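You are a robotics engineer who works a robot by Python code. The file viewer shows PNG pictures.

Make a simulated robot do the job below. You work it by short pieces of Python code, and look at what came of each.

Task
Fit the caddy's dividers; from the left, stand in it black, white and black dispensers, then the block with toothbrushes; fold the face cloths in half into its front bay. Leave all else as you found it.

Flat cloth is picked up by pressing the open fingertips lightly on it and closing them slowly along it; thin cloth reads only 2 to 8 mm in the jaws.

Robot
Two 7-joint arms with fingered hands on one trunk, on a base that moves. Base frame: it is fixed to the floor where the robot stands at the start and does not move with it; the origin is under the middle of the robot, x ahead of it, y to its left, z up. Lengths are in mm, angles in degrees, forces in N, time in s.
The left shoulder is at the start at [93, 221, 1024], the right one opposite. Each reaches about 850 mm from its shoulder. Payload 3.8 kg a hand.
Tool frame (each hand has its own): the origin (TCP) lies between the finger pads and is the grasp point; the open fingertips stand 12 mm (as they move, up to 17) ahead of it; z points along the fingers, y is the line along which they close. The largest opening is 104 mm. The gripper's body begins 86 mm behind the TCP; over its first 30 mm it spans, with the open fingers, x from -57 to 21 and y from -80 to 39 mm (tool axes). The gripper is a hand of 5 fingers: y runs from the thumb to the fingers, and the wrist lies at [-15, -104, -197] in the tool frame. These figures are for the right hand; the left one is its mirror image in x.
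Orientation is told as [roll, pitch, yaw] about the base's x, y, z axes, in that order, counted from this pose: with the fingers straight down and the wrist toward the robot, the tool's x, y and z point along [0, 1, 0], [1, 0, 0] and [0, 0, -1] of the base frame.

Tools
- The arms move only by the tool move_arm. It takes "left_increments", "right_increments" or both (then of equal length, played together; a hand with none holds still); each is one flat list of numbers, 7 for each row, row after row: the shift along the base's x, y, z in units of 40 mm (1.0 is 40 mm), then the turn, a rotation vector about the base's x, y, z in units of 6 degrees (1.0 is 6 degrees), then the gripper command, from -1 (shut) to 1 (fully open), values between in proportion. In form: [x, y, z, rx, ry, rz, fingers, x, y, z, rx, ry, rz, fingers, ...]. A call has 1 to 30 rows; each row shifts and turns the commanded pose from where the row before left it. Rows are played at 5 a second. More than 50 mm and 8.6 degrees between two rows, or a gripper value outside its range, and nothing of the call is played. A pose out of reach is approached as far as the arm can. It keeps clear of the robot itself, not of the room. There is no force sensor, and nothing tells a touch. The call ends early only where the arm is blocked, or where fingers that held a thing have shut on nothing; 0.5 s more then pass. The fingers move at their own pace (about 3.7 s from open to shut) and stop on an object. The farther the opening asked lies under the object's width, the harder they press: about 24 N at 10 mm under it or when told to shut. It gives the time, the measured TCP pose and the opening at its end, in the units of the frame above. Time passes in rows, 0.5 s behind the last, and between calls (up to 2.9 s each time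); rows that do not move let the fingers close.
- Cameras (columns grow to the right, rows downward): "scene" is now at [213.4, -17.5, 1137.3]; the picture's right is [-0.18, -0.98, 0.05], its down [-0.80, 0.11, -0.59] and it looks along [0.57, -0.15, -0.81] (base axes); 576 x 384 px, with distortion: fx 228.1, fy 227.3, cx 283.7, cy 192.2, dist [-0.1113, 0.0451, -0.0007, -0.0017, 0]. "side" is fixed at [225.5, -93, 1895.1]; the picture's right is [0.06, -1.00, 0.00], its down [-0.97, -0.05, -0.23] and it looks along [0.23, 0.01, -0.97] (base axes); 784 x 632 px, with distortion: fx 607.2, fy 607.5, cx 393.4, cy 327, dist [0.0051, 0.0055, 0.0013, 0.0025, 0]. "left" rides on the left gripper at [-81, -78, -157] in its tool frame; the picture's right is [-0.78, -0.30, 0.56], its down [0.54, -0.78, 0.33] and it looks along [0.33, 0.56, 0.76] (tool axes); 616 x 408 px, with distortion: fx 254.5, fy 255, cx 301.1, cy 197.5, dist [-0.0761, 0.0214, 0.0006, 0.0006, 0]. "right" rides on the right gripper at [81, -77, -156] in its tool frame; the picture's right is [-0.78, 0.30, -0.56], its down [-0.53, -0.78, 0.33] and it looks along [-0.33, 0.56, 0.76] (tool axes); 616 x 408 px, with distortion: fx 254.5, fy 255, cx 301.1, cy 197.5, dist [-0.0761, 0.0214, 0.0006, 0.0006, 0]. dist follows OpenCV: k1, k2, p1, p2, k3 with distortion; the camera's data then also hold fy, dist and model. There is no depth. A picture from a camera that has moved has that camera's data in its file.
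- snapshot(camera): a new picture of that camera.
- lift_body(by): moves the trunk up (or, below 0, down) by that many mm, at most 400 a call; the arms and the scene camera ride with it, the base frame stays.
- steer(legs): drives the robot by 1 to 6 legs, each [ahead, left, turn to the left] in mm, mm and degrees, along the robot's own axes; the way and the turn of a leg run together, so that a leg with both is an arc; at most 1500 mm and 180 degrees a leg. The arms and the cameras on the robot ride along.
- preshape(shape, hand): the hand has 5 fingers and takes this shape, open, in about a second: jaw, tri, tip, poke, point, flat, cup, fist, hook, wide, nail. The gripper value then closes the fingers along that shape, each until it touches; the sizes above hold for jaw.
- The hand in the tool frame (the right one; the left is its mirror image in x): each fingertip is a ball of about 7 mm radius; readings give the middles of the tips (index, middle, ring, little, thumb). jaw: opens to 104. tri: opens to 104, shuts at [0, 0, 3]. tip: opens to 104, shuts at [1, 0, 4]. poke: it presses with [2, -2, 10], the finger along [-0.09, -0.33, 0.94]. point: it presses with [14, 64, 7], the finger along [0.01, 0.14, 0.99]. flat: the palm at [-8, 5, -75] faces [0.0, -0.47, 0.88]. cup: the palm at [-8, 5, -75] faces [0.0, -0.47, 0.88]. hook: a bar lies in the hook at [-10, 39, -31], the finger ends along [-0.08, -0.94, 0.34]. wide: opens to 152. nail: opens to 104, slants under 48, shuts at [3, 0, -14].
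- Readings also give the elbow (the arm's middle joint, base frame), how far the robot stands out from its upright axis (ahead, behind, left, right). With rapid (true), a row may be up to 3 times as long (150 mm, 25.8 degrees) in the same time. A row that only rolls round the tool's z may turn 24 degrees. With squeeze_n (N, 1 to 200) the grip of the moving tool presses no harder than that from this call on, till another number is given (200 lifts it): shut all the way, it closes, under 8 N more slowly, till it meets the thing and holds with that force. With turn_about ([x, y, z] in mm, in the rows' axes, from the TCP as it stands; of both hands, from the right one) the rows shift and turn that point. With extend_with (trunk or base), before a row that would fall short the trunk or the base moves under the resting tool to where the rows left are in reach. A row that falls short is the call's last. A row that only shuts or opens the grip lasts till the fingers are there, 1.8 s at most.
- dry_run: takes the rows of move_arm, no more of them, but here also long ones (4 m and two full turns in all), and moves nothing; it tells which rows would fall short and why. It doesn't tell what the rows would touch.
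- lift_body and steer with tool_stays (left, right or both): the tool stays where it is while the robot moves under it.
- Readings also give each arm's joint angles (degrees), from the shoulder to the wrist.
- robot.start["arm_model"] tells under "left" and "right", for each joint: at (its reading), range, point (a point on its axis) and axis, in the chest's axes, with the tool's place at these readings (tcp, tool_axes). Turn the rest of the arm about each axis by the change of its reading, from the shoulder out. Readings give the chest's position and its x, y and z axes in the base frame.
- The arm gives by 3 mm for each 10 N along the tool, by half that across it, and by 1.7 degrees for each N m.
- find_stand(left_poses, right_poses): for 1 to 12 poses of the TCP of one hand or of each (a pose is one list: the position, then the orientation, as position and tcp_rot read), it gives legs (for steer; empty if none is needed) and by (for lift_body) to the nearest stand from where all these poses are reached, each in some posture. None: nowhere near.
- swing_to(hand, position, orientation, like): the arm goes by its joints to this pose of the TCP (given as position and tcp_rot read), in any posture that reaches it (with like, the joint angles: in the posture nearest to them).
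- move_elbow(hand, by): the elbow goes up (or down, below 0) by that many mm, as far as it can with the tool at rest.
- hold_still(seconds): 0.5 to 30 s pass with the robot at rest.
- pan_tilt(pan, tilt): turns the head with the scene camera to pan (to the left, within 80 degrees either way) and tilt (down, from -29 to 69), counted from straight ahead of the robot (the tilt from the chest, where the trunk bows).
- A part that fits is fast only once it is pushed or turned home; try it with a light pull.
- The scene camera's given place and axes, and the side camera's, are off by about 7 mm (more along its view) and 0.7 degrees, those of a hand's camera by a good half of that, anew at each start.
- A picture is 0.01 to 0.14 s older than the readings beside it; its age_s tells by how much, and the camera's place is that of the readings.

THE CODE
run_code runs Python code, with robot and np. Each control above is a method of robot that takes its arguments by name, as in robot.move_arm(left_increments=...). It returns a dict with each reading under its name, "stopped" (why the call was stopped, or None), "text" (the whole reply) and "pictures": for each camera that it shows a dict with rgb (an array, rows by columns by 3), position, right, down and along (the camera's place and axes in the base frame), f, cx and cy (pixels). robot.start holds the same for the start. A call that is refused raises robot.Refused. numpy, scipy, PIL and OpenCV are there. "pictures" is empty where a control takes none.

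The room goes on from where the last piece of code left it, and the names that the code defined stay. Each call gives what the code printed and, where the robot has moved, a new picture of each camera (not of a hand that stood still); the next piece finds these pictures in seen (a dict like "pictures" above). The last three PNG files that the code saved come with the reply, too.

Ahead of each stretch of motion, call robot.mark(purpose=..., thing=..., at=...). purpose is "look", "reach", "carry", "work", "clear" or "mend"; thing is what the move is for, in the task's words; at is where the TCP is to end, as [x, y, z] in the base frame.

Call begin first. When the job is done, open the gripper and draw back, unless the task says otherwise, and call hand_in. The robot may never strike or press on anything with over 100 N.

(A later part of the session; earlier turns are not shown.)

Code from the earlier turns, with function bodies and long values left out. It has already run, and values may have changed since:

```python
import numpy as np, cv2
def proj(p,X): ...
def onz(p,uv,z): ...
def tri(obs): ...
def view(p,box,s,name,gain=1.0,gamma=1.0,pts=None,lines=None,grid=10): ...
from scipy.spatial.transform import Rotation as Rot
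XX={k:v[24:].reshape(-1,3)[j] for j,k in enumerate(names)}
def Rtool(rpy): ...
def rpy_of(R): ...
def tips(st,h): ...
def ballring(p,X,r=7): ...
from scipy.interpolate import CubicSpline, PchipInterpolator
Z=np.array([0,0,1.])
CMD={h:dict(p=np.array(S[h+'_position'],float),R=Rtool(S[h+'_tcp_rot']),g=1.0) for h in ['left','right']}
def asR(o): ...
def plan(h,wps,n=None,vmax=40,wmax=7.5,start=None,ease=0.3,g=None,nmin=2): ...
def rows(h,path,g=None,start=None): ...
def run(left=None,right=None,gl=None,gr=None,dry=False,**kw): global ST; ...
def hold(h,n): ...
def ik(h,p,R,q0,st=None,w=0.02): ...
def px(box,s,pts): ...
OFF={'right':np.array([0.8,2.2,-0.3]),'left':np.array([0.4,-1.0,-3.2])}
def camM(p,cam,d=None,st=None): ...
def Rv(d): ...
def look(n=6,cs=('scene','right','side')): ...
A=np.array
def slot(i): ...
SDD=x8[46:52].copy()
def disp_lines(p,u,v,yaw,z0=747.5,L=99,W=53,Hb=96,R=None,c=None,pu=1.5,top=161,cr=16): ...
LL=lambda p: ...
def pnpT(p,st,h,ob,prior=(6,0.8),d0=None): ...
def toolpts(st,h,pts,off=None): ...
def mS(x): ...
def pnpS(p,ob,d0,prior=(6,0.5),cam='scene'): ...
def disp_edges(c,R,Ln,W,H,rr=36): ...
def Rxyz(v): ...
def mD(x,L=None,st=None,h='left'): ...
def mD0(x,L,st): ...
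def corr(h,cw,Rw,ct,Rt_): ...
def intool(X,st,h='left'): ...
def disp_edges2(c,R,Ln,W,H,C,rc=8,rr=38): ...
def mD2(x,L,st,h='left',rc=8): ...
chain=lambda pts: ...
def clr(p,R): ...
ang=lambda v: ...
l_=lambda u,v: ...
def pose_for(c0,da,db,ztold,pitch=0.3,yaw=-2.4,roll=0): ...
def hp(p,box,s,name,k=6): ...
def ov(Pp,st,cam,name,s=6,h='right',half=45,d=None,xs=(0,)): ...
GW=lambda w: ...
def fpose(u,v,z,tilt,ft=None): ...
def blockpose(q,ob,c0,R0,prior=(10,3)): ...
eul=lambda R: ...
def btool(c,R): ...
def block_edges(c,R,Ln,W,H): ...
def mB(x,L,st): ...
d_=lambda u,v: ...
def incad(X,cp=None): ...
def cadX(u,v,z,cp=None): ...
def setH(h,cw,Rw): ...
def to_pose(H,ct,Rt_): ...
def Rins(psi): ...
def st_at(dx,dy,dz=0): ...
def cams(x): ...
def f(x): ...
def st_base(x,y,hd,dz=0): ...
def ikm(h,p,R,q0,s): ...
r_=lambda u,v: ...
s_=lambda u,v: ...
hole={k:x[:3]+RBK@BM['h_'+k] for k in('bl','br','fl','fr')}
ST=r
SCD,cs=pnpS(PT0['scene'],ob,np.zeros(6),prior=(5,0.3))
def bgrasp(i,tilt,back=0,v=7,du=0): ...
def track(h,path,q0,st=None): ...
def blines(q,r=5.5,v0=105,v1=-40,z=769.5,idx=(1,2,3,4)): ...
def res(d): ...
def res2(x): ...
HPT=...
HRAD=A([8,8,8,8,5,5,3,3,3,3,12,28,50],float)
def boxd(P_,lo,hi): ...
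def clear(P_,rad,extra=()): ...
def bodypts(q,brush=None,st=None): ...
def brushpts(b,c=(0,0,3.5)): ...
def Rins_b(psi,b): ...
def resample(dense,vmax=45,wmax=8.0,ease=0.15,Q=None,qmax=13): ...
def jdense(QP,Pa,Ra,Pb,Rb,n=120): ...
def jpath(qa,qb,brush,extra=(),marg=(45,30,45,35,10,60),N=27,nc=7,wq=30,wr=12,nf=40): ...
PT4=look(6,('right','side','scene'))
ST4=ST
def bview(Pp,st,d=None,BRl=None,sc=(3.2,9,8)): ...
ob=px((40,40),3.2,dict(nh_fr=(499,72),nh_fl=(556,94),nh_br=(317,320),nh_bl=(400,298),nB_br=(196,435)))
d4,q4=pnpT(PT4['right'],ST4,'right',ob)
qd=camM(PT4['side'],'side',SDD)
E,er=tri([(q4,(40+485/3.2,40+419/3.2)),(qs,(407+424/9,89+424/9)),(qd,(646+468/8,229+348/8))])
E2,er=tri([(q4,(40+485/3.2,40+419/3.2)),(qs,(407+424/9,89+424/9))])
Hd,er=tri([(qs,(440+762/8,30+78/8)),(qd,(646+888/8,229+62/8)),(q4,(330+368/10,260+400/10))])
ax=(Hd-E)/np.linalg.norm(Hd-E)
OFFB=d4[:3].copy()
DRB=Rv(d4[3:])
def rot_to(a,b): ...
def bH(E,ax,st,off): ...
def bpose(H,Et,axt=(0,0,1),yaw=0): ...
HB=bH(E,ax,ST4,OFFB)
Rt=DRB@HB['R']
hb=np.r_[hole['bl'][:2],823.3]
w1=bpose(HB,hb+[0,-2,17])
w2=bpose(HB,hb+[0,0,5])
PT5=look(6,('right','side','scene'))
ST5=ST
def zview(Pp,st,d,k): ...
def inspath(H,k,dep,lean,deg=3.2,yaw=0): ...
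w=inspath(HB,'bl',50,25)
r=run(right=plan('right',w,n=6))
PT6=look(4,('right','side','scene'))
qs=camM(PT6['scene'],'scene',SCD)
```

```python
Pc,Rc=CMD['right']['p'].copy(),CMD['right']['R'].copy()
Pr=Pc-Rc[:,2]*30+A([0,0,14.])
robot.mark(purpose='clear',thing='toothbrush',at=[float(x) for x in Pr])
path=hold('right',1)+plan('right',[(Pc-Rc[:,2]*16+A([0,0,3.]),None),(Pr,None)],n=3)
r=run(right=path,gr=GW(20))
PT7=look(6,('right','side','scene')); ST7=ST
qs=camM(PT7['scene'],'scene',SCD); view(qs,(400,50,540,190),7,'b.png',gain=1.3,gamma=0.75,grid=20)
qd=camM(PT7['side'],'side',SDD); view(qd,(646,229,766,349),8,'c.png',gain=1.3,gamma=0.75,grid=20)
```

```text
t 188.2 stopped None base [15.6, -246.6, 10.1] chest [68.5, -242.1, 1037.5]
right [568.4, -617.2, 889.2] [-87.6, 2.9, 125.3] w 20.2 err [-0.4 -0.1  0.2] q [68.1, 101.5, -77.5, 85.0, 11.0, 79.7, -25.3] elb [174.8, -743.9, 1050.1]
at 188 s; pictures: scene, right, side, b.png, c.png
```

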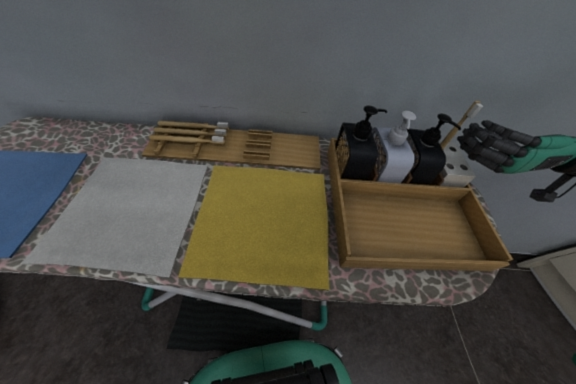

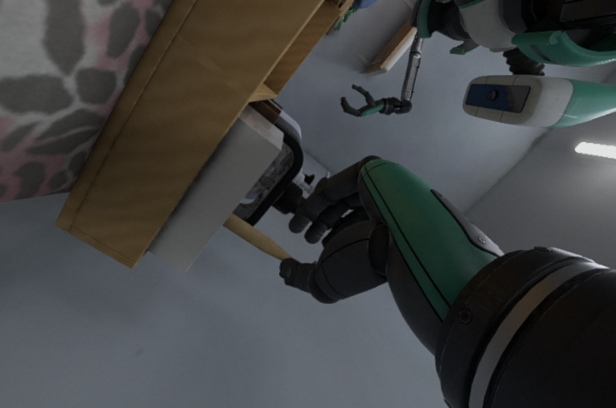

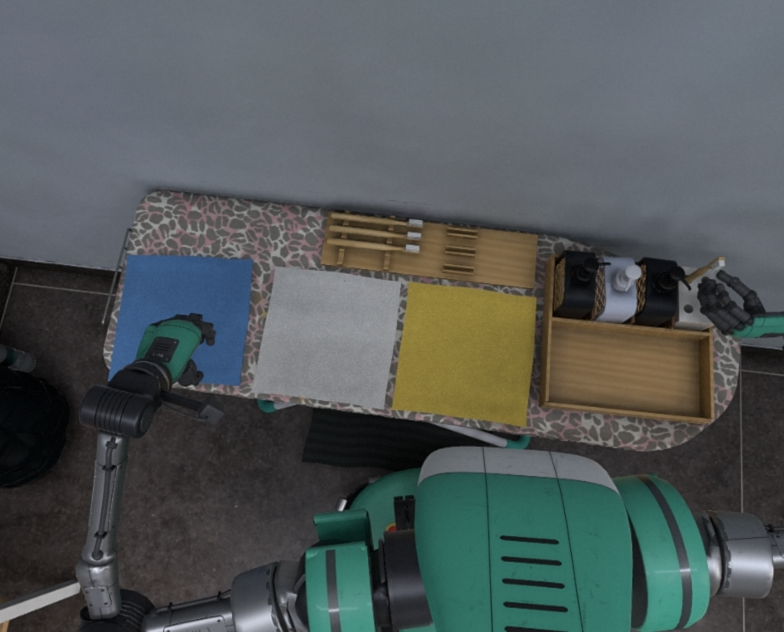

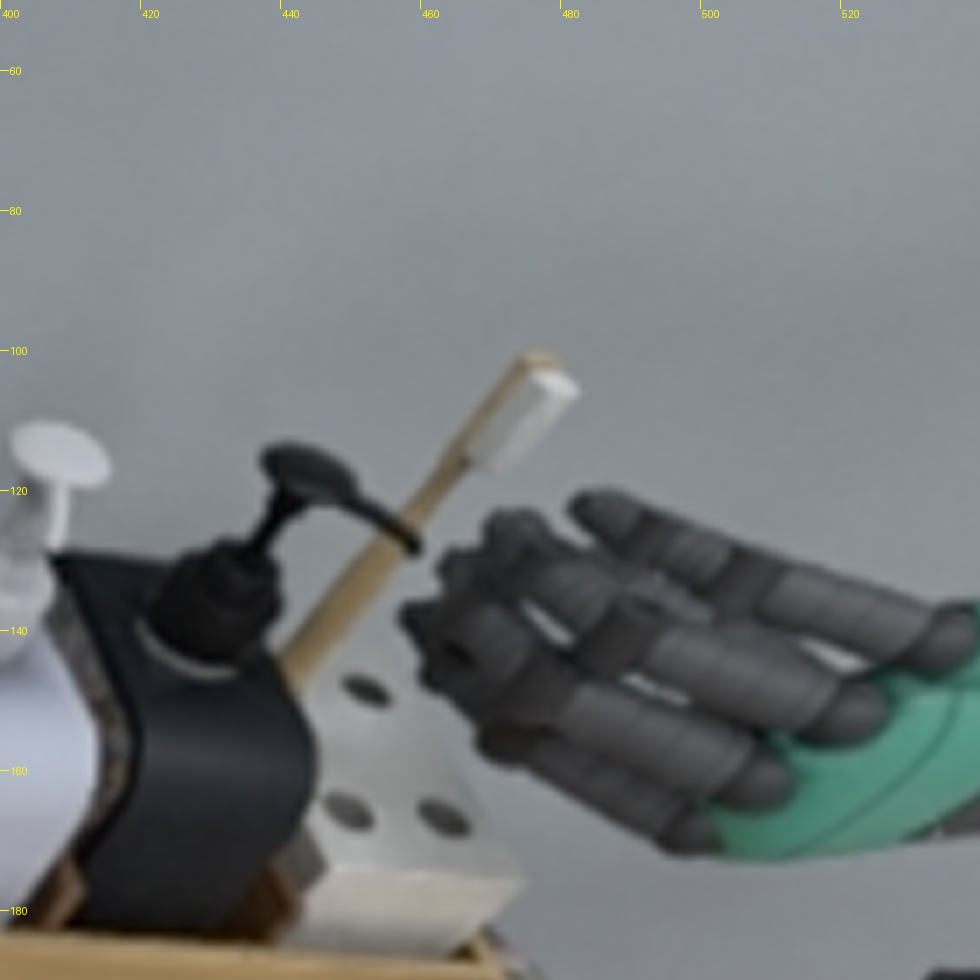

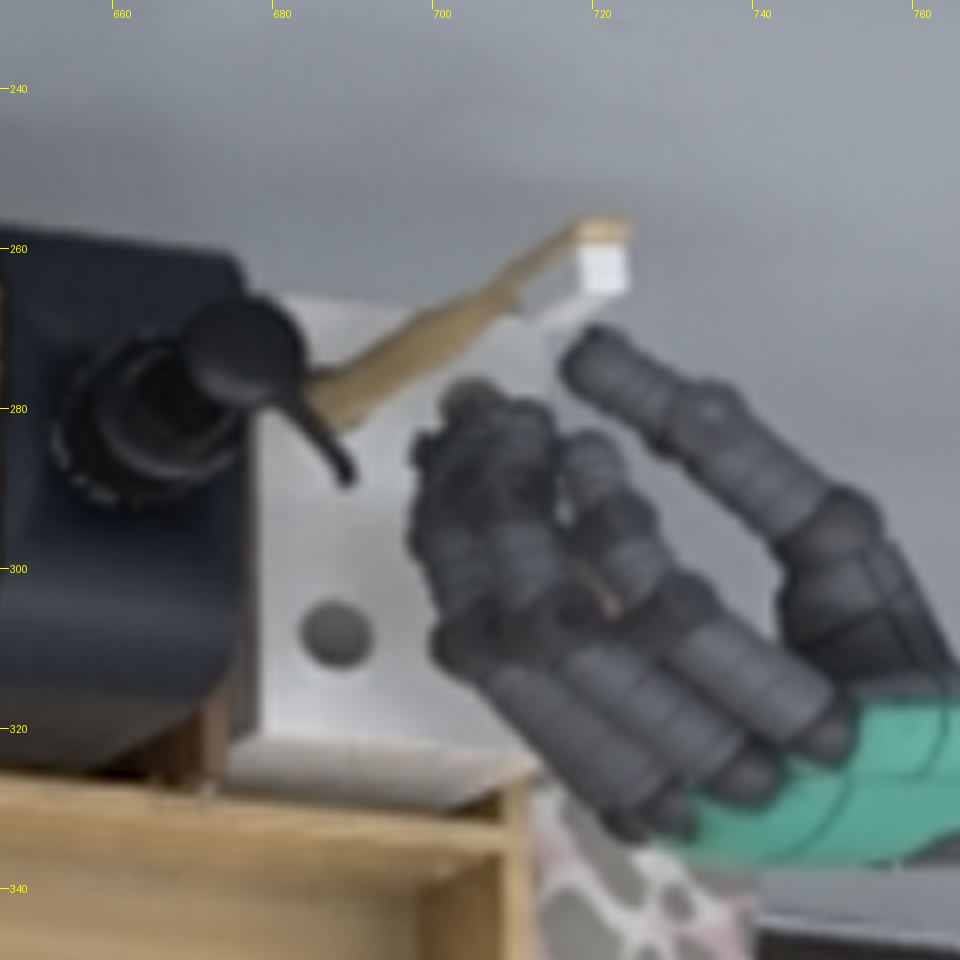

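```python
H1,er=tri([(qs,(400+537/7,50+360/7)),(qd,(646+601/8,229+228/8))]); print('head now',H1,er)
qs6=camM(PT6['scene'],'scene',SCD)
print('before, ray at planned', onz(qs6,(400+541/7,50+300/7),823.3-50+183))
def back_path(i,tilt,extra,hover=40,via=None):
    qn=A(ST['right_joint angles']); P0,R0_=CMD['right']['p'],CMD['right']['R']
    Pa,Ra=via if via else (P0,R0_)
    qa,_=ik('right',Pa,Ra,qn)
    Pb,Rb=bgrasp(i,tilt,back=hover); qb,e=ik('right',Pb,Rb,A([95,-2,-90,81,16,-95,95.])); print(np.round(qb),e)
    QP=jpath(qa,qb,None,extra=extra)
    for q in QP(np.linspace(0,1,11)):
        p,R,P_,rad=bodypts(q); print(np.round(q).astype(int).tolist(),np.round(p),np.round(rpy_of(R)),np.round(clear(P_,rad,extra).min(1)))
    D,Q=jdense(QP,Pa,Ra,Pb,Rb)
    if via: D=[(P0,R0_)]+D; Q=np.r_[[qn],Q]
    return resample(D,Q=Q,qmax=16)
EXB=[((585,-622,820),(615,-600,945))]
pathR=back_path(3,25,EXB); print(len(pathR))
r=run(right=pathR[:30],dry=True)
```

```text
head now [ 600.  -612.5  939.8] [array([0.3, 0.1]), array([-0.3, -0.2])]
before, ray at planned [ 599.2 -598.9  956.3]
[ 95.  -2. -90.  78.  16. -92.  93.] 0.000926102091011187
[68, 102, -78, 85, 11, 80, -26] [ 575. -620.  880.] [-88.   3. 125.] [100.  31.   5.  60.  34. 284.  -7.]
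[69, 123, -69, 105, 10, 63, -23] [ 550. -629.  970.] [-86.  17. 114.] [129. 146.  34. 139. 117. 267.  28.]
[68, 118, -54, 105, 7, 65, 1] [ 563. -571. 1039.] [-82.   7. 120.] [117. 212.  94. 173. 159. 262.  89.]
[67, 101, -42, 108, 9, 49, 13] [ 609. -461. 1089.] [-88.  -9. 123.] [ 77. 225.  52. 180. 150. 250.  66.]
[67, 80, -38, 121, 17, 8, 6] [ 645. -339. 1108.] [-92. -25. 112.] [ 52. 189.  44. 166. 209. 206. 130.]
[69, 56, -38, 130, 22, -38, -6] [ 643. -262. 1070.] [-76. -28.  91.] [ 58. 125.  60.  80. 157. 142. 183.]
[75, 31, -41, 122, 21, -71, -9] [ 646. -204. 1025.] [-55. -23.  72.] [ 49.  97.  64.  52. 100. 126. 137.]
[81, 11, -47, 105, 15, -89, 2] [ 639. -132.  981.] [-37. -16.  55.] [ 47. 106.  44.  61. 148.  99. 173.]
[84, 1, -56, 92, 9, -97, 26] [628. -84. 930.] [-26. -15.  34.] [ 58. 118.  48.  73. 195.  90. 214.]
[87, 0, -70, 85, 6, -96, 59] [631. -58. 871.] [-14. -22.  13.] [ 65. 104.  48.  81. 206.  91. 222.]
[95, -2, -90, 78, 16, -92, 93] [631. -32. 810.] [  0. -25.  -3.] [ 66.  43.  52. 113. 231.  95. 231.]
32
every row is in reach
right fingertips at the last pose, as now bent (base frame): [[642.0, -27.0, 833.0], [641.0, -44.0, 833.0], [640.0, -60.0, 838.0], [636.0, -74.0, 850.0], [608.0, -33.0, 819.0]]
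at 188 s; pictures: scene, side
```

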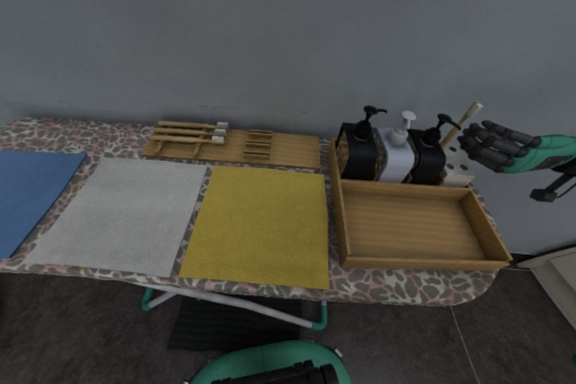

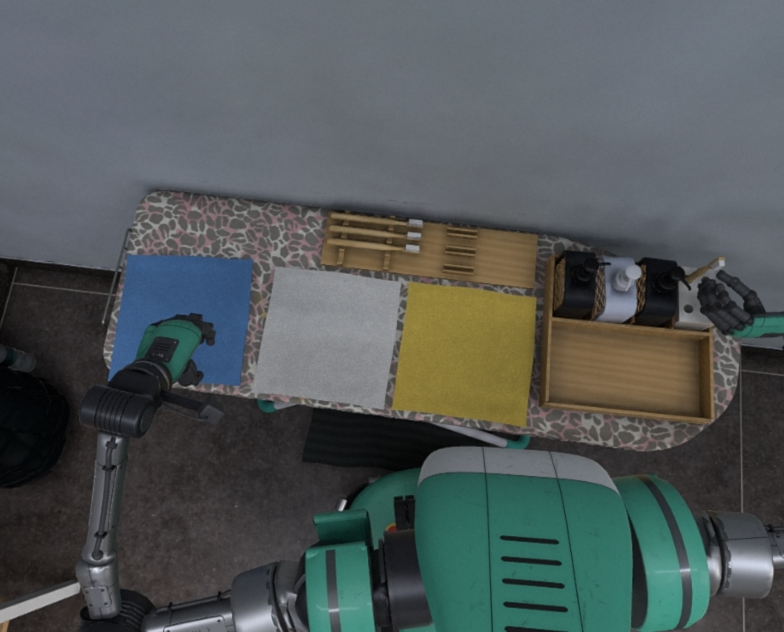

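```python
def fit30(path0,start):
    D=[start]+list(path0)
    if len(path0)<=30: return path0
    for e in (0.13,0.11,0.09,0.07,0.05):
        o=resample(D,vmax=47.5,wmax=8.4,ease=e)
        if len(o)<=30: return o
    return o
pathR=fit30(pathR,(CMD['right']['p'],CMD['right']['R'])); print(len(pathR))
rr=robot.dry_run(right_increments=rows('right',pathR)[0]); print(rr['text'])
assert 'every row is in reach' in rr['text']
robot.mark(purpose='reach',thing='toothbrush',at=[float(x) for x in bgrasp(3,25)[0]])
r=run(right=pathR)
def rackview(idx,off=None):
    global PTr,STr
    PTr=look(5,('right','side')); STr=ST; off=OFF['right'] if off is None else off
    q=camM(PTr['right'],'right',np.r_[off,-0.3,0.3,-0.6],STr)
    view(q,(130,110,400,350),4.5,'a.png',gain=1.5,gamma=0.7,pts=proj(q,[XX[k] for k in ['W_br','Y_bl','krfl']]),lines=blines(q,r=5.8,idx=idx)+[ballring(q,t) for t in tips(STr,'right')+off],grid=20)
rackview((1,2,3))
```

```text
29
every row is in reach
right fingertips at the last pose, as now bent (base frame): [[642.0, -23.0, 822.0], [641.0, -40.0, 822.0], [639.0, -56.0, 826.0], [634.0, -71.0, 837.0], [609.0, -28.0, 807.0]]
t 194.4 stopped None base [15.6, -246.6, 10.1] chest [68.8, -241.9, 1037.0]
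right [625.2, -28.3, 818.3] [0.6, -25.5, -3.2] w 20.2 err [ 0.4  0.5 -0.2] q [86.8, -3.1, -80.4, 77.8, 5.3, -93.2, 85.9] elb [406.0, -362.1, 931.0]
at 194 s; pictures: scene, right, side, a.png
```

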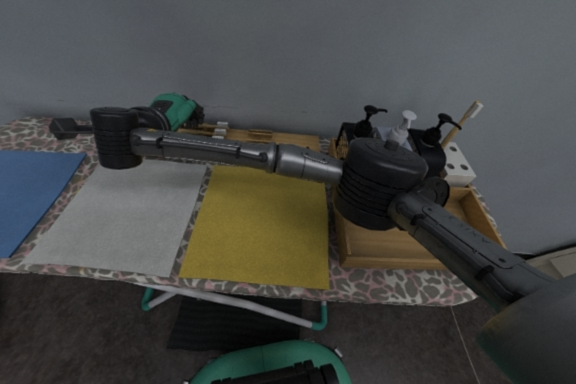

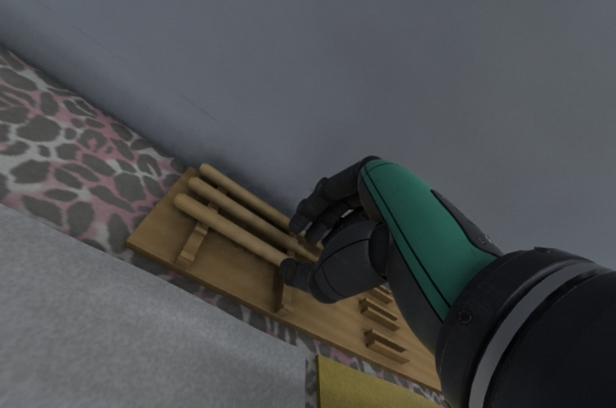

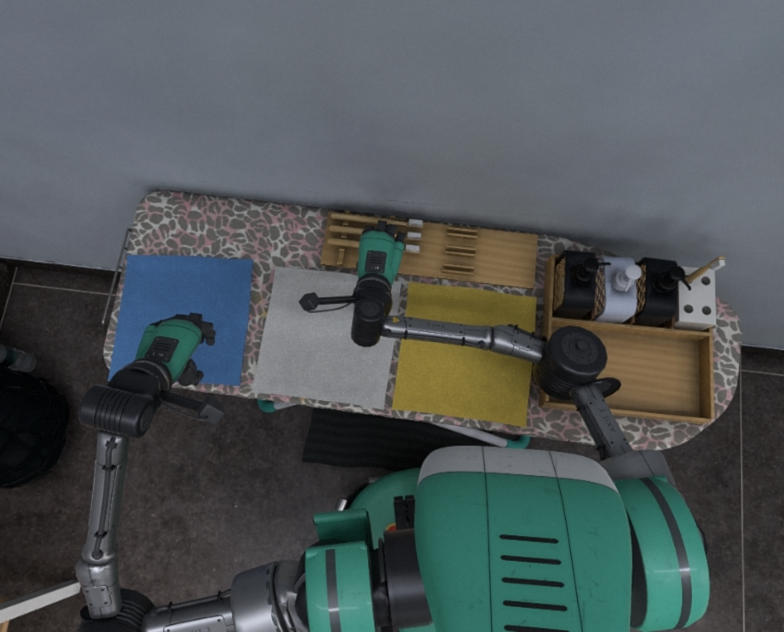

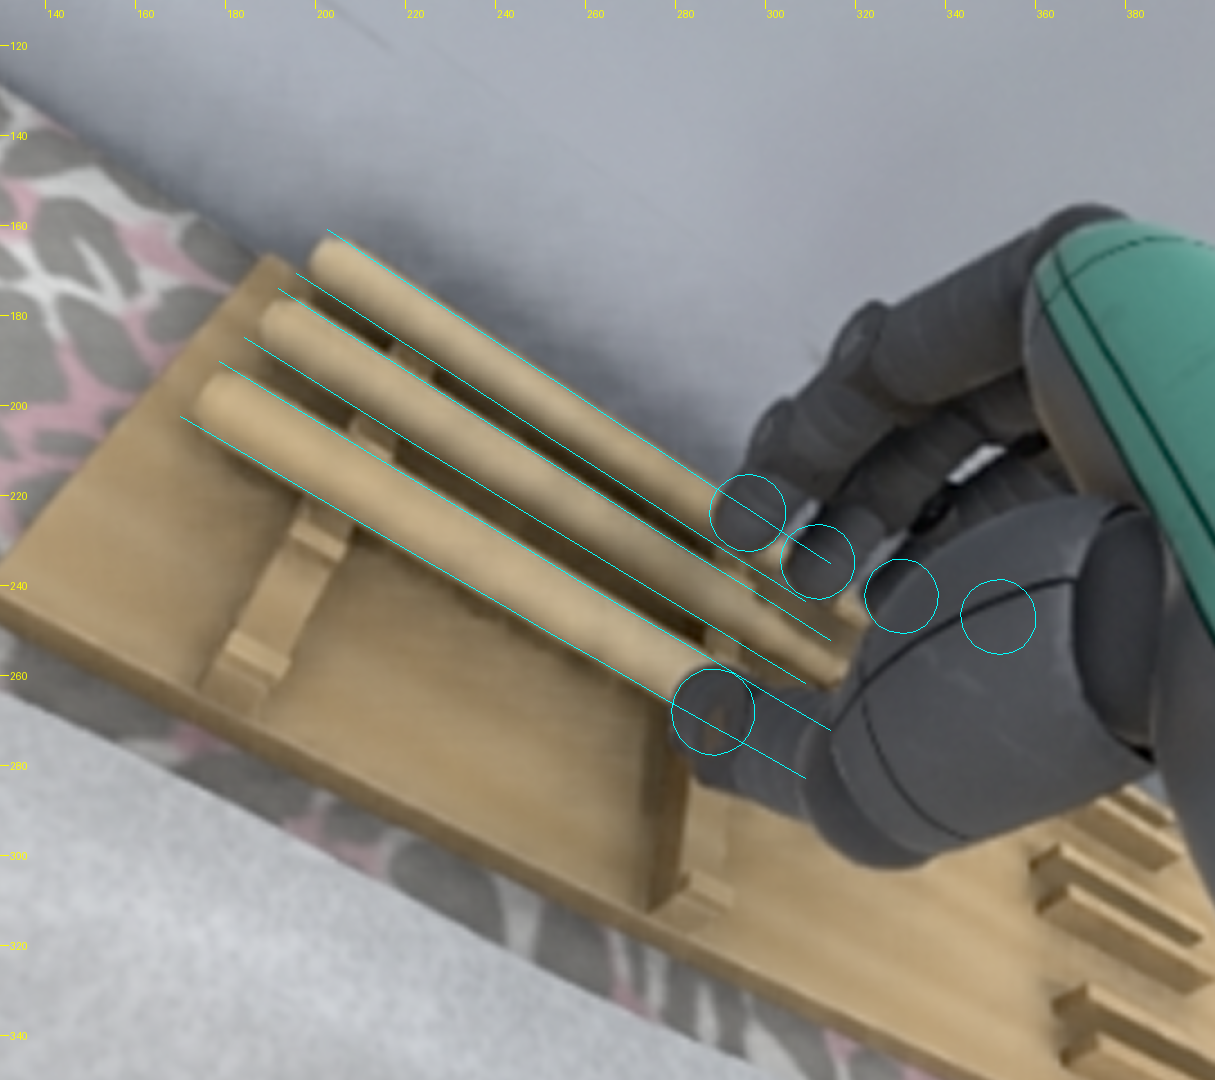

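```python
p2,R2=bgrasp(3,25)
path=plan('right',[(p2,R2)],n=4)
r=run(right=path+[path[-1]]*2,gr=[GW(20)]*4+[-1,-1],squeeze_n=12)
print(r['right_fingertips']); rackview((1,2,3))
```

```text
t 197.0 stopped None base [15.6, -246.6, 10.1] chest [68.6, -241.9, 1037.4]
right [641.4, -29.7, 782.2] [0.5, -25.4, -3.0] w 8.2 err [-0.3  0.1 -0.1] q [89.4, -3.1, -88.3, 72.6, 10.1, -87.3, 92.1] elb [409.1, -360.9, 940.0]
[[5.8, 12.2, 4.2], [-11.0, 11.1, 4.1], [-27.9, 7.0, -0.4], [-43.2, 9.9, -12.3], [1.1, -10.8, 3.3]]
at 197 s; pictures: scene, right, side, a.png
```

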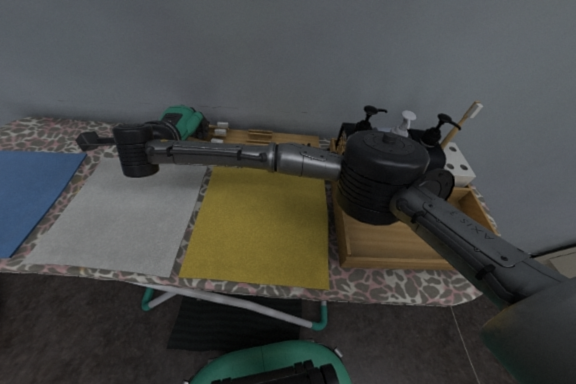

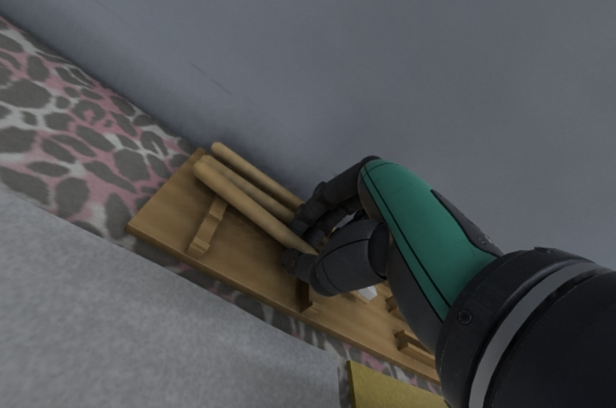

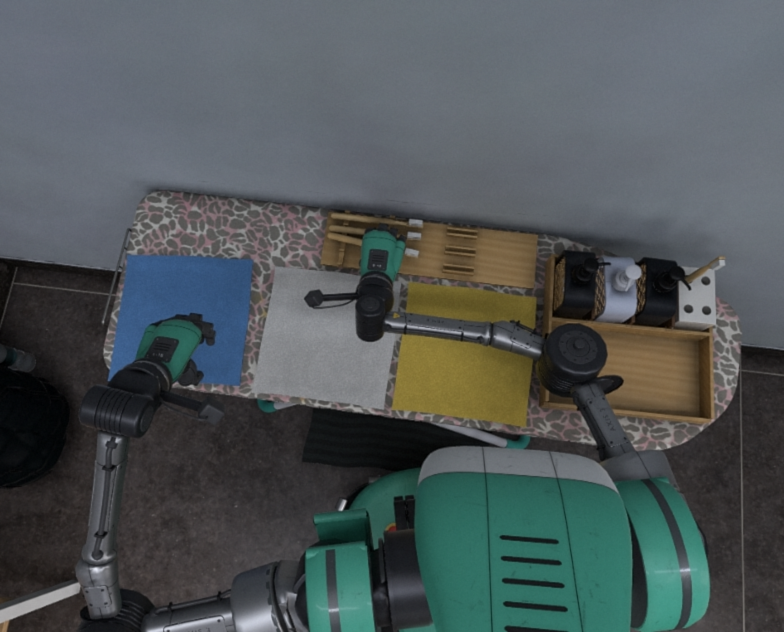

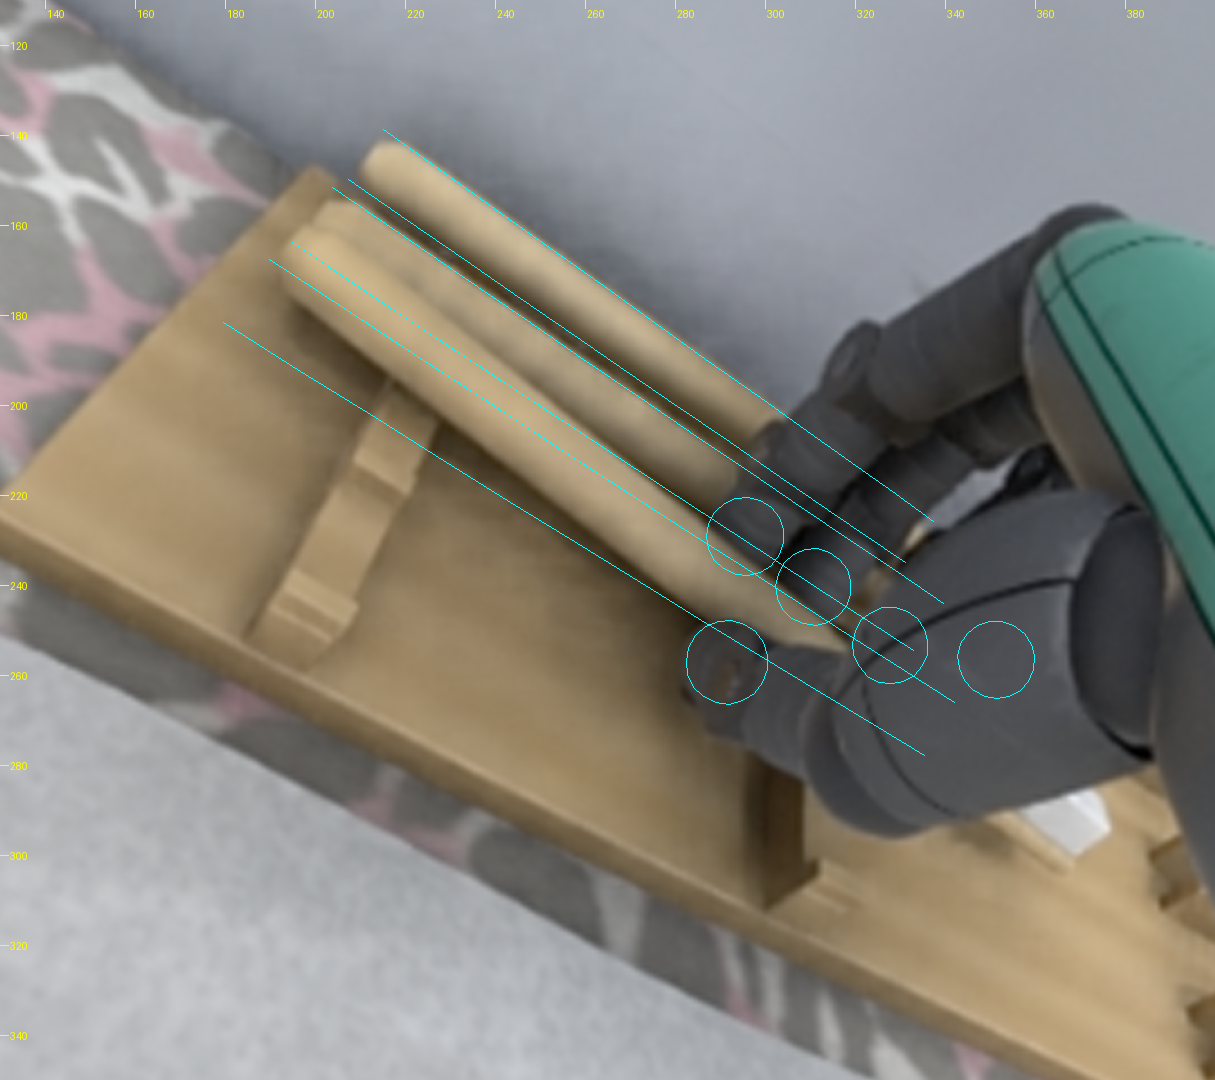

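```python
b1=A([1,0.062,0.0]); b1/=np.linalg.norm(b1); Et=A([96.8,3.8,3.0]); BR=A([Et,Et-48*b1,Et-140*b1,Et-183*b1])
def carry_path(k,psi,extra,hov=18,shift=(0,0),lean=None,lift=(-8,0,35.)):
    qn=A(ST['right_joint angles']); P0,R0_=CMD['right']['p'],CMD['right']['R']
    Pl=P0+A(lift); qa,_=ik('right',Pl,R0_,qn)
    Rb=Rins_b(psi,b1)
    if lean is not None: Rb=rot_to(Z,lean)@Rb
    Pb=A([hole[k][0]+shift[0],hole[k][1]+shift[1],823.3+hov])-Rb@BR[0]-OFFB; Rb=DRB.T@Rb
    qb,e=ik('right',Pb,Rb,A([74,102,-71,86,6,77,-18.])); print(np.round(qb),e,Pb)
    QP=jpath(qa,qb,BR,extra=extra)
    for q in QP(np.r_[np.linspace(0,0.8,9),0.85,0.9,0.94,0.97,1]):
        p,R,P_,rad=bodypts(q,BR); print(np.round(q).astype(int).tolist(),np.round(p),np.round(rpy_of(R)),'end',np.round(p+R@BR[0]-OFF['right']+OFFB),np.round(clear(P_,rad,extra).min(1)))
    D,Q=jdense(QP,Pl,R0_,Pb,Rb); D=[(P0,R0_)]+D; Q=np.r_[[qn],Q]
    for e,vm,wm,qm in ((0.15,45,8,16),(0.13,47,8.3,17),(0.1,48,8.4,18),(0.08,48.5,8.45,20),(0.06,49,8.5,22)):
        o=resample(D,Q=Q,qmax=qm,ease=e,vmax=vm,wmax=wm)
        if len(o)<=30: break
    print(len(o)); print(robot.dry_run(right_increments=rows('right',o[:30])[0])['text'][:200]); return o
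leanv=lambda d,deg: Z*np.cos(np.radians(deg))+A([np.cos(np.radians(d)),np.sin(np.radians(d)),0])*np.sin(np.radians(deg))
EXB=[((585,-611,820),(608,-596,936))]
pathC=carry_path('br',37,EXB,shift=(0,-4),lean=leanv(-80,2.8))
```

```text
[ 73.  97. -73.  74.  10.  87. -17.] 0.004980665152869994 [ 591.4 -641.4  941.7]
[92, -3, -86, 76, 12, -91, 90] [640. -33. 808.] [  0. -25.  -3.] end [648.  55. 813.] [ 57.  41.  50.  99. 225.  92. 229.]
[84, 5, -79, 91, -4, -87, 83] [634. -38. 843.] [  3. -35.   4.] end [626.  49. 852.] [ 65.  73.  48.  63. 177.  90. 198.]
[83, 14, -72, 101, 0, -79, 88] [630. -46. 886.] [ 20. -33.   1.] end [613.  37. 919.] [ 66.  98.  45.  60. 142. 101. 165.]
[82, 21, -67, 110, 2, -71, 76] [622. -62. 936.] [ 15. -40.  14.] end [586.  18. 961.] [ 66. 108.  45.  63. 120. 115. 143.]
[82, 27, -65, 116, -5, -59, 46] [629. -90. 991.] [-34. -50.  59.] end [583. -20. 963.] [ 46. 112.  49.  67. 107. 127. 131.]
[84, 37, -63, 116, -13, -35, 18] [ 646. -121. 1066.] [-87. -31. 102.] end [631. -78. 990.] [ 53. 131.  60.  86. 111. 139. 126.]
[89, 53, -61, 111, -15, 6, 7] [ 650. -182. 1120.] [-106.   -6.  123.] end [ 665. -163. 1034.] [ 51. 170.  42. 125. 160. 180. 153.]
[91, 73, -56, 102, -14, 47, 6] [ 632. -326. 1125.] [-104.   11.  134.] end [ 659. -327. 1038.] [ 47. 203.  73. 164. 198. 241. 112.]
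[82, 93, -49, 98, -13, 66, -2] [ 612. -485. 1093.] [-98.  24. 130.] end [ 645. -511. 1009.] [ 49. 232.  75. 202. 178. 256.  81.]
[74, 101, -46, 96, -13, 67, -8] [ 612. -544. 1068.] [-95.  30. 126.] end [ 645. -583.  987.] [ 46. 225.  54. 180. 154. 276.  57.]
[68, 106, -48, 92, -10, 68, -14] [ 614. -591. 1033.] [-91.  31. 123.] end [ 641. -635.  953.] [ 46. 191.  47. 146. 119. 282.  34.]
[67, 105, -54, 87, -5, 72, -17] [ 612. -622.  996.] [-89.  25. 123.] end [ 631. -660.  912.] [ 54. 150.  48. 105.  76. 282.  27.]
[68, 102, -62, 82, 1, 78, -18] [ 606. -638.  964.] [-89.  15. 124.] end [ 617. -664.  874.] [ 68. 112.  37.  67.  37. 283.  12.]
[73, 97, -73, 74, 10, 87, -17] [ 598. -644.  933.] [-91.   1. 127.] end [ 598. -648.  841.] [ 76.  73.  31.  34.   4. 282.   3.]
35
every row is in reach
right fingertips at the last pose, as now bent (base frame): [[607.0, -577.0, 1033.0], [602.0, -571.0, 1048.0], [595.0, -569.0, 1064.0], [580.0, -568.0, 1076.0], [615.0, -592.0,
at 197 s; pictures: scene, side
```

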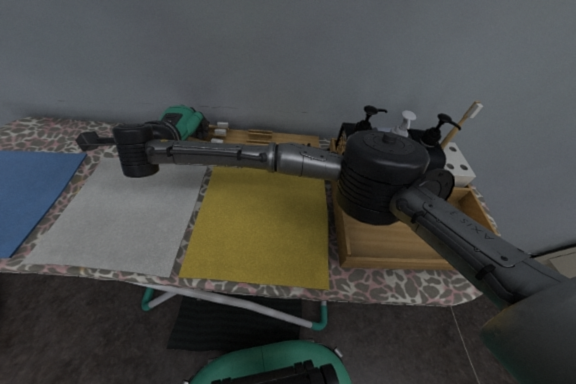

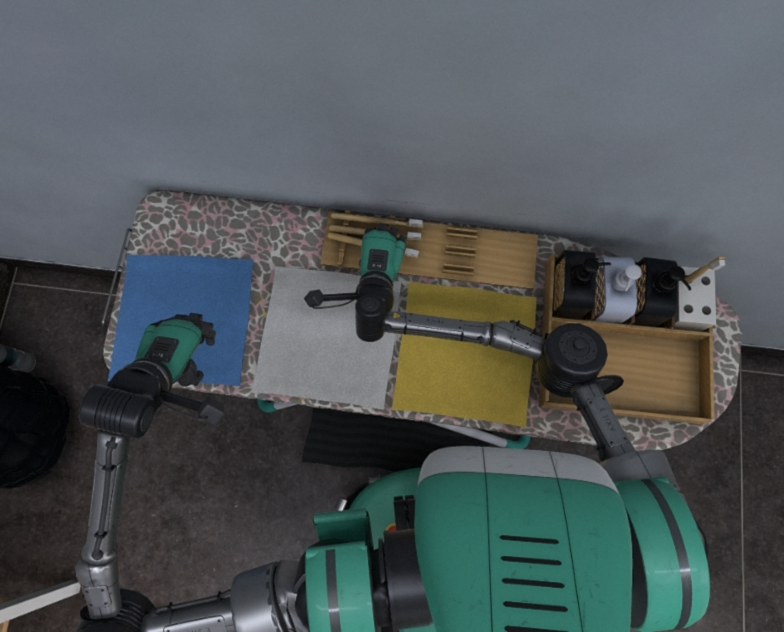

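```python
from scipy.spatial.transform import RotationSpline
from scipy.interpolate import CubicSpline
def smooth(wps,n=160):
    Ps=A([w[0] for w in wps],float); Rs=Rot.from_matrix(A([asR(w[1]) for w in wps]))
    dl=np.maximum(np.linalg.norm(np.diff(Ps,axis=0),axis=1)/45,np.degrees((Rs[1:]*Rs[:-1].inv()).magnitude())/8); t=np.r_[0,np.cumsum(dl)]
    f=PchipInterpolator(t,Ps,axis=0); qs_=Rs.as_quat()
    for i in range(1,len(qs_)):
        if qs_[i]@qs_[i-1]<0: qs_[i]*=-1
    g=PchipInterpolator(t,qs_,axis=0)
    return [(f(a),Rot.from_quat(g(a)).as_matrix()) for a in np.linspace(0,t[-1],n)]
def res30(D,N=30):
    for e,vm,wm in ((0.18,44,7.8),(0.15,45,8),(0.13,47,8.3),(0.1,48,8.4),(0.08,48.5,8.45),(0.06,49,8.5)):
        o=resample(D,ease=e,vmax=vm,wmax=wm)
        if len(o)<=N: break
    return o
def cartclear(path,brush,extra,every=2,q0=None):
    tr=track('right',path,A(ST['right_joint angles']) if q0 is None else q0)
    for i,((p,R),(q,e,el)) in enumerate(zip(path,tr)):
        if i%every and i<len(path)-6: continue
        w=np.clip((-p[1]-50)/550,0,1); pt=p+OFF['right']*(1-w)+OFFB*w
        P_=pt+HPT@R.T; rad=HRAD
        if brush is not None: P_=np.r_[P_,pt+A([brush[0]+(brush[3]-brush[0])*t for t in np.linspace(0,1,9)])@R.T]; rad=np.r_[rad,[7]*9]
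        print(i,np.round(pt),np.round(rpy_of(R)),np.round(q).astype(int).tolist(),round(e,1),np.round(clear(P_,rad,extra).min(1)))
MID=[((617,-75,900),(-10,-33,28)),((616,-141,972),(-36,-41,62)),((616,-231,1036),(-66,-35,94)),((616,-356,1086),(-84,-18,112)),((600,-520,1096),(-89,2,120))]
def target(k,psi,hov,shift=(0,0),lean=None):
    Rb=Rins_b(psi,b1)
    if lean is not None: Rb=rot_to(Z,lean)@Rb
    return A([hole[k][0]+shift[0],hole[k][1]+shift[1],823.3+hov])-Rb@BR[0]-OFFB,DRB.T@Rb
EXB=[((585,-620,820),(606,-605,941))]
P0,R0_=CMD['right']['p'].copy(),CMD['right']['R'].copy()
Pb,Rb=target('br',37,18,(0,-4),leanv(-80,2.8))
wps=[(P0,R0_),(P0+[-8,0,35],R0_)]+MID+[(Pb+[-4,14,118],Rb),(Pb+[-1,-6,55],Rb),(Pb,Rb)]
pathC=res30(smooth(wps)); print(len(pathC)); cartclear(pathC,BR,EXB)
print(robot.dry_run(right_increments=rows('right',pathC[:30])[0])['text'][:300])
```

```text
30
0 [647. -33. 777.] [  0. -25.  -3.] [90, -3, -88, 73, 10, -88, 92] 0.0 [ 50.  10. 200. 190. 467. 157. 483.]
2 [640. -33. 809.] [  0. -25.  -3.] [92, -3, -86, 76, 12, -91, 90] 0.0 [ 57.  42. 200. 190. 467. 149. 481.]
4 [630. -46. 852.] [ -2. -28.   7.] [96, 6, -85, 89, 14, -89, 83] 0.0 [ 68.  84. 186. 183. 453. 136. 466.]
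6 [624. -72. 883.] [ -8. -32.  24.] [99, 18, -86, 103, 15, -80, 75] 0.0 [ 67. 113. 161. 178. 436. 131. 441.]
8 [ 623. -105.  924.] [-19. -38.  42.] [103, 30, -87, 114, 12, -69, 67] 0.0 [ 55. 142. 120. 192. 393. 129. 386.]
10 [ 622. -142.  961.] [-35. -41.  61.] [106, 42, -88, 122, 8, -57, 59] 0.0 [ 47. 163.  91. 184. 346. 130. 333.]
12 [ 622. -189.  999.] [-52. -40.  80.] [109, 55, -90, 128, 3, -42, 51] 0.0 [ 45. 184.  81. 168. 299. 136. 276.]
14 [ 622. -246. 1034.] [-68. -34.  96.] [112, 70, -90, 130, -2, -22, 45] 0.0 [ 48. 199.  57. 154. 252. 148. 214.]
16 [ 622. -319. 1069.] [-80. -24. 108.] [114, 84, -87, 127, -6, 1, 38] 0.0 [ 55. 212.  50. 167. 217. 179. 158.]
18 [ 619. -406. 1085.] [-86. -12. 115.] [115, 94, -86, 119, -7, 27, 28] 0.0 [ 63. 222.  49. 177. 160. 241. 101.]
20 [ 609. -494. 1091.] [-89.  -1. 119.] [116, 100, -84, 109, -11, 49, 23] 0.0 [ 76. 235.  62. 190. 161. 259.  79.]
22 [ 598. -581. 1085.] [-90.   2. 123.] [117, 101, -85, 93, -9, 69, 15] 0.0 [ 80. 229.  56. 186. 156. 302.  46.]
24 [ 593. -649. 1037.] [-91.   1. 127.] [114, 99, -91, 77, -3, 86, 4] 0.0 [ 81. 177.  58. 138. 108. 353.  18.]
25 [ 595. -658. 1002.] [-91.   1. 127.] [112, 98, -95, 75, 0, 87, -2] 0.0 [ 78. 142.  65. 103.  73. 360.  27.]
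26 [ 595. -659.  974.] [-91.   1. 127.] [110, 98, -99, 74, 1, 87, -7] 0.0 [ 78. 114.  63.  75.  45. 361.  27.]
27 [ 596. -657.  954.] [-91.   1. 127.] [109, 97, -101, 74, 3, 87, -10] 0.0 [ 77.  94.  50.  55.  25. 360.  11.]
28 [ 596. -654.  942.] [-91.   1. 127.] [108, 97, -103, 74, 4, 87, -12] 0.0 [ 77.  82.  43.  43.  13. 358.   4.]
29 [ 596. -653.  938.] [-91.   1. 127.] [108, 97, -103, 74, 4, 87, -13] 0.0 [ 77.  78.  41.  39.   9. 358.   3.]
every row is in reach
right fingertips at the last pose, as now bent (base frame): [[588.0, -629.0, 935.0], [588.0, -630.0, 952.0], [587.0, -635.0, 969.0], [575.0, -641.0, 984.0], [600.0, -648.0, 940.0]]
at 197 s; pictures: scene, side
```

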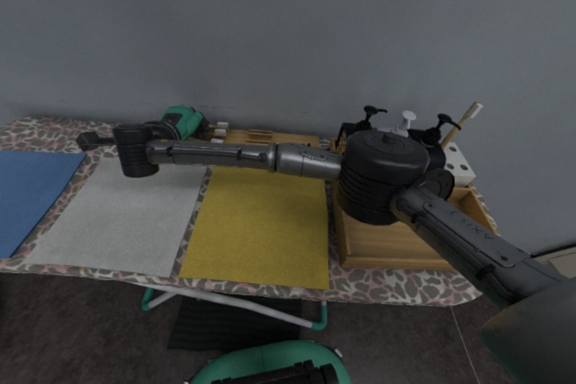

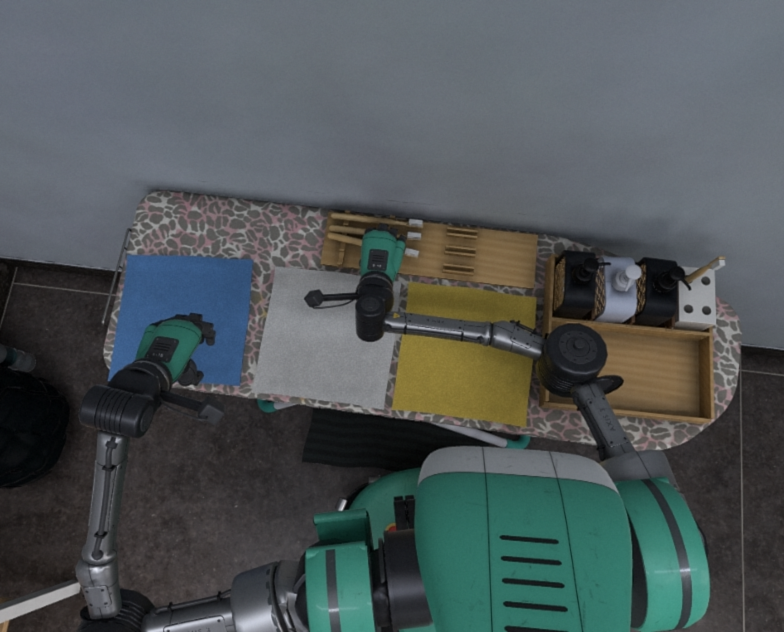

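```python
wps=[(P0,R0_),(P0+[-8,0,35],R0_)]+MID[:4]+[((590,-520,1098),(-89,2,120)),(Pb+[-20,10,122],Rb),(Pb+[-7,-7,58],Rb),(Pb,Rb)]
pathC=res30(smooth(wps)); print(len(pathC)); cartclear(pathC,BR,EXB,every=30)
t_=robot.dry_run(right_increments=rows('right',pathC)[0])['text']; assert 'every row is in reach' in t_,t_
robot.mark(purpose='carry',thing='toothbrush',at=[float(x) for x in Pb+A([0,3,-78])])
r=run(right=pathC); print(r['right_fingertips'])
def hoverview(k):
    global PH,SH,BOX
    PH=look(6,('right','side','scene')); SH=ST; d=np.r_[OFFB,np.degrees(Rot.from_matrix(DRB).as_rotvec())]
    Rt=DRB@Rtool(SH['right_tcp_rot']); pt=A(SH['right_position'])+OFFB; W=pt+BR@Rt.T
    ring=lambda c,r: A([A(c)+r*A([np.cos(a),np.sin(a),0]) for a in np.linspace(0,2*np.pi,25)])
    Wl=A([W[0]+(W[3]-W[0])*t for t in np.linspace(0,1,10)]); BOX={}
    for cam,dd,nm,s in (('right',d,'a.png',3.6),('scene',SCD,'b.png',7),('side',SDD,'c.png',9)):
        q=camM(PH[cam],cam,dd,SH); box={'right':(70,50,390,320),'scene':(420,40,570,190),'side':(665,225,784,330)}[cam]
        view(q,box,s,nm,gain=1.3,gamma=0.75,lines=[proj(q,ring(np.r_[hole[j][:2],823.3],8.5)) for j in hole],pts=proj(q,W[[0,3]]),grid=20); BOX[cam]=(box,s); print(cam,box,s,'ends',np.round((proj(q,W[[0,3]])-box[:2])*s).tolist(),'holes',{j:np.round((proj(q,XX['nh_'+j])[0]-box[:2])*s).tolist() for j in hole})
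hoverview('br')
```

```text
29
0 [647. -33. 778.] [  0. -25.  -3.] [90, -3, -88, 73, 11, -88, 92] 0.0 [ 50.  11. 200. 190. 467. 156. 483.]
23 [ 576. -645. 1058.] [-91.   1. 127.] [117, 102, -89, 82, -4, 85, 9] 0.0 [ 98. 198.  61. 159. 129. 337.  22.]
24 [ 585. -658. 1017.] [-91.   1. 127.] [114, 100, -94, 77, -2, 87, 1] 0.0 [ 88. 157.  64. 118.  88. 353.  26.]
25 [ 591. -660.  983.] [-91.   1. 127.] [112, 99, -99, 75, 0, 87, -5] 0.0 [ 82. 122.  66.  84.  54. 359.  28.]
26 [ 594. -657.  958.] [-91.   1. 127.] [111, 98, -102, 75, 2, 87, -9] 0.0 [ 79.  97.  53.  59.  29. 359.  15.]
27 [ 595. -654.  943.] [-91.   1. 127.] [110, 97, -104, 74, 3, 87, -12] 0.0 [ 78.  83.  43.  44.  14. 358.   5.]
28 [ 596. -653.  938.] [-91.   1. 127.] [109, 97, -104, 74, 4, 87, -13] 0.0 [ 77.  78.  41.  39.   9. 358.   3.]
t 203.1 stopped None base [15.6, -246.6, 10.1] chest [68.8, -242.1, 1037.1]
right [590.8, -640.8, 941.4] [-90.9, 1.1, 126.9] w 7.2 err [-0.6  0.6 -0.3] q [101.2, 96.8, -97.1, 74.7, 4.8, 86.7, -13.6] elb [188.9, -743.1, 1023.3]
[[5.8, 12.2, 4.2], [-11.7, 10.3, 4.0], [-27.9, 7.0, -0.4], [-43.2, 9.9, -12.3], [-0.2, -10.5, 2.2]]
right (70, 50, 390, 320) 3.6 ends [[436.0, 435.0], [1077.0, 893.0]] holes {'bl': [412.0, 341.0], 'br': [360.0, 374.0], 'fl': [562.0, 131.0], 'fr': [532.0, 128.0]}
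scene (420, 40, 570, 190) 7 ends [[276.0, 719.0], [933.0, 64.0]] holes {'bl': [140.0, 751.0], 'br': [230.0, 758.0], 'fl': [211.0, 880.0], 'fr': [306.0, 887.0]}
side (665, 225, 784, 330) 9 ends [[424.0, 475.0], [1030.0, 137.0]] holes {'bl': [200.0, 485.0], 'br': [361.0, 499.0], 'fl': [205.0, 752.0], 'fr': [367.0, 765.0]}
at 203 s; pictures: scene, right, side, a.png, b.png, c.png
```

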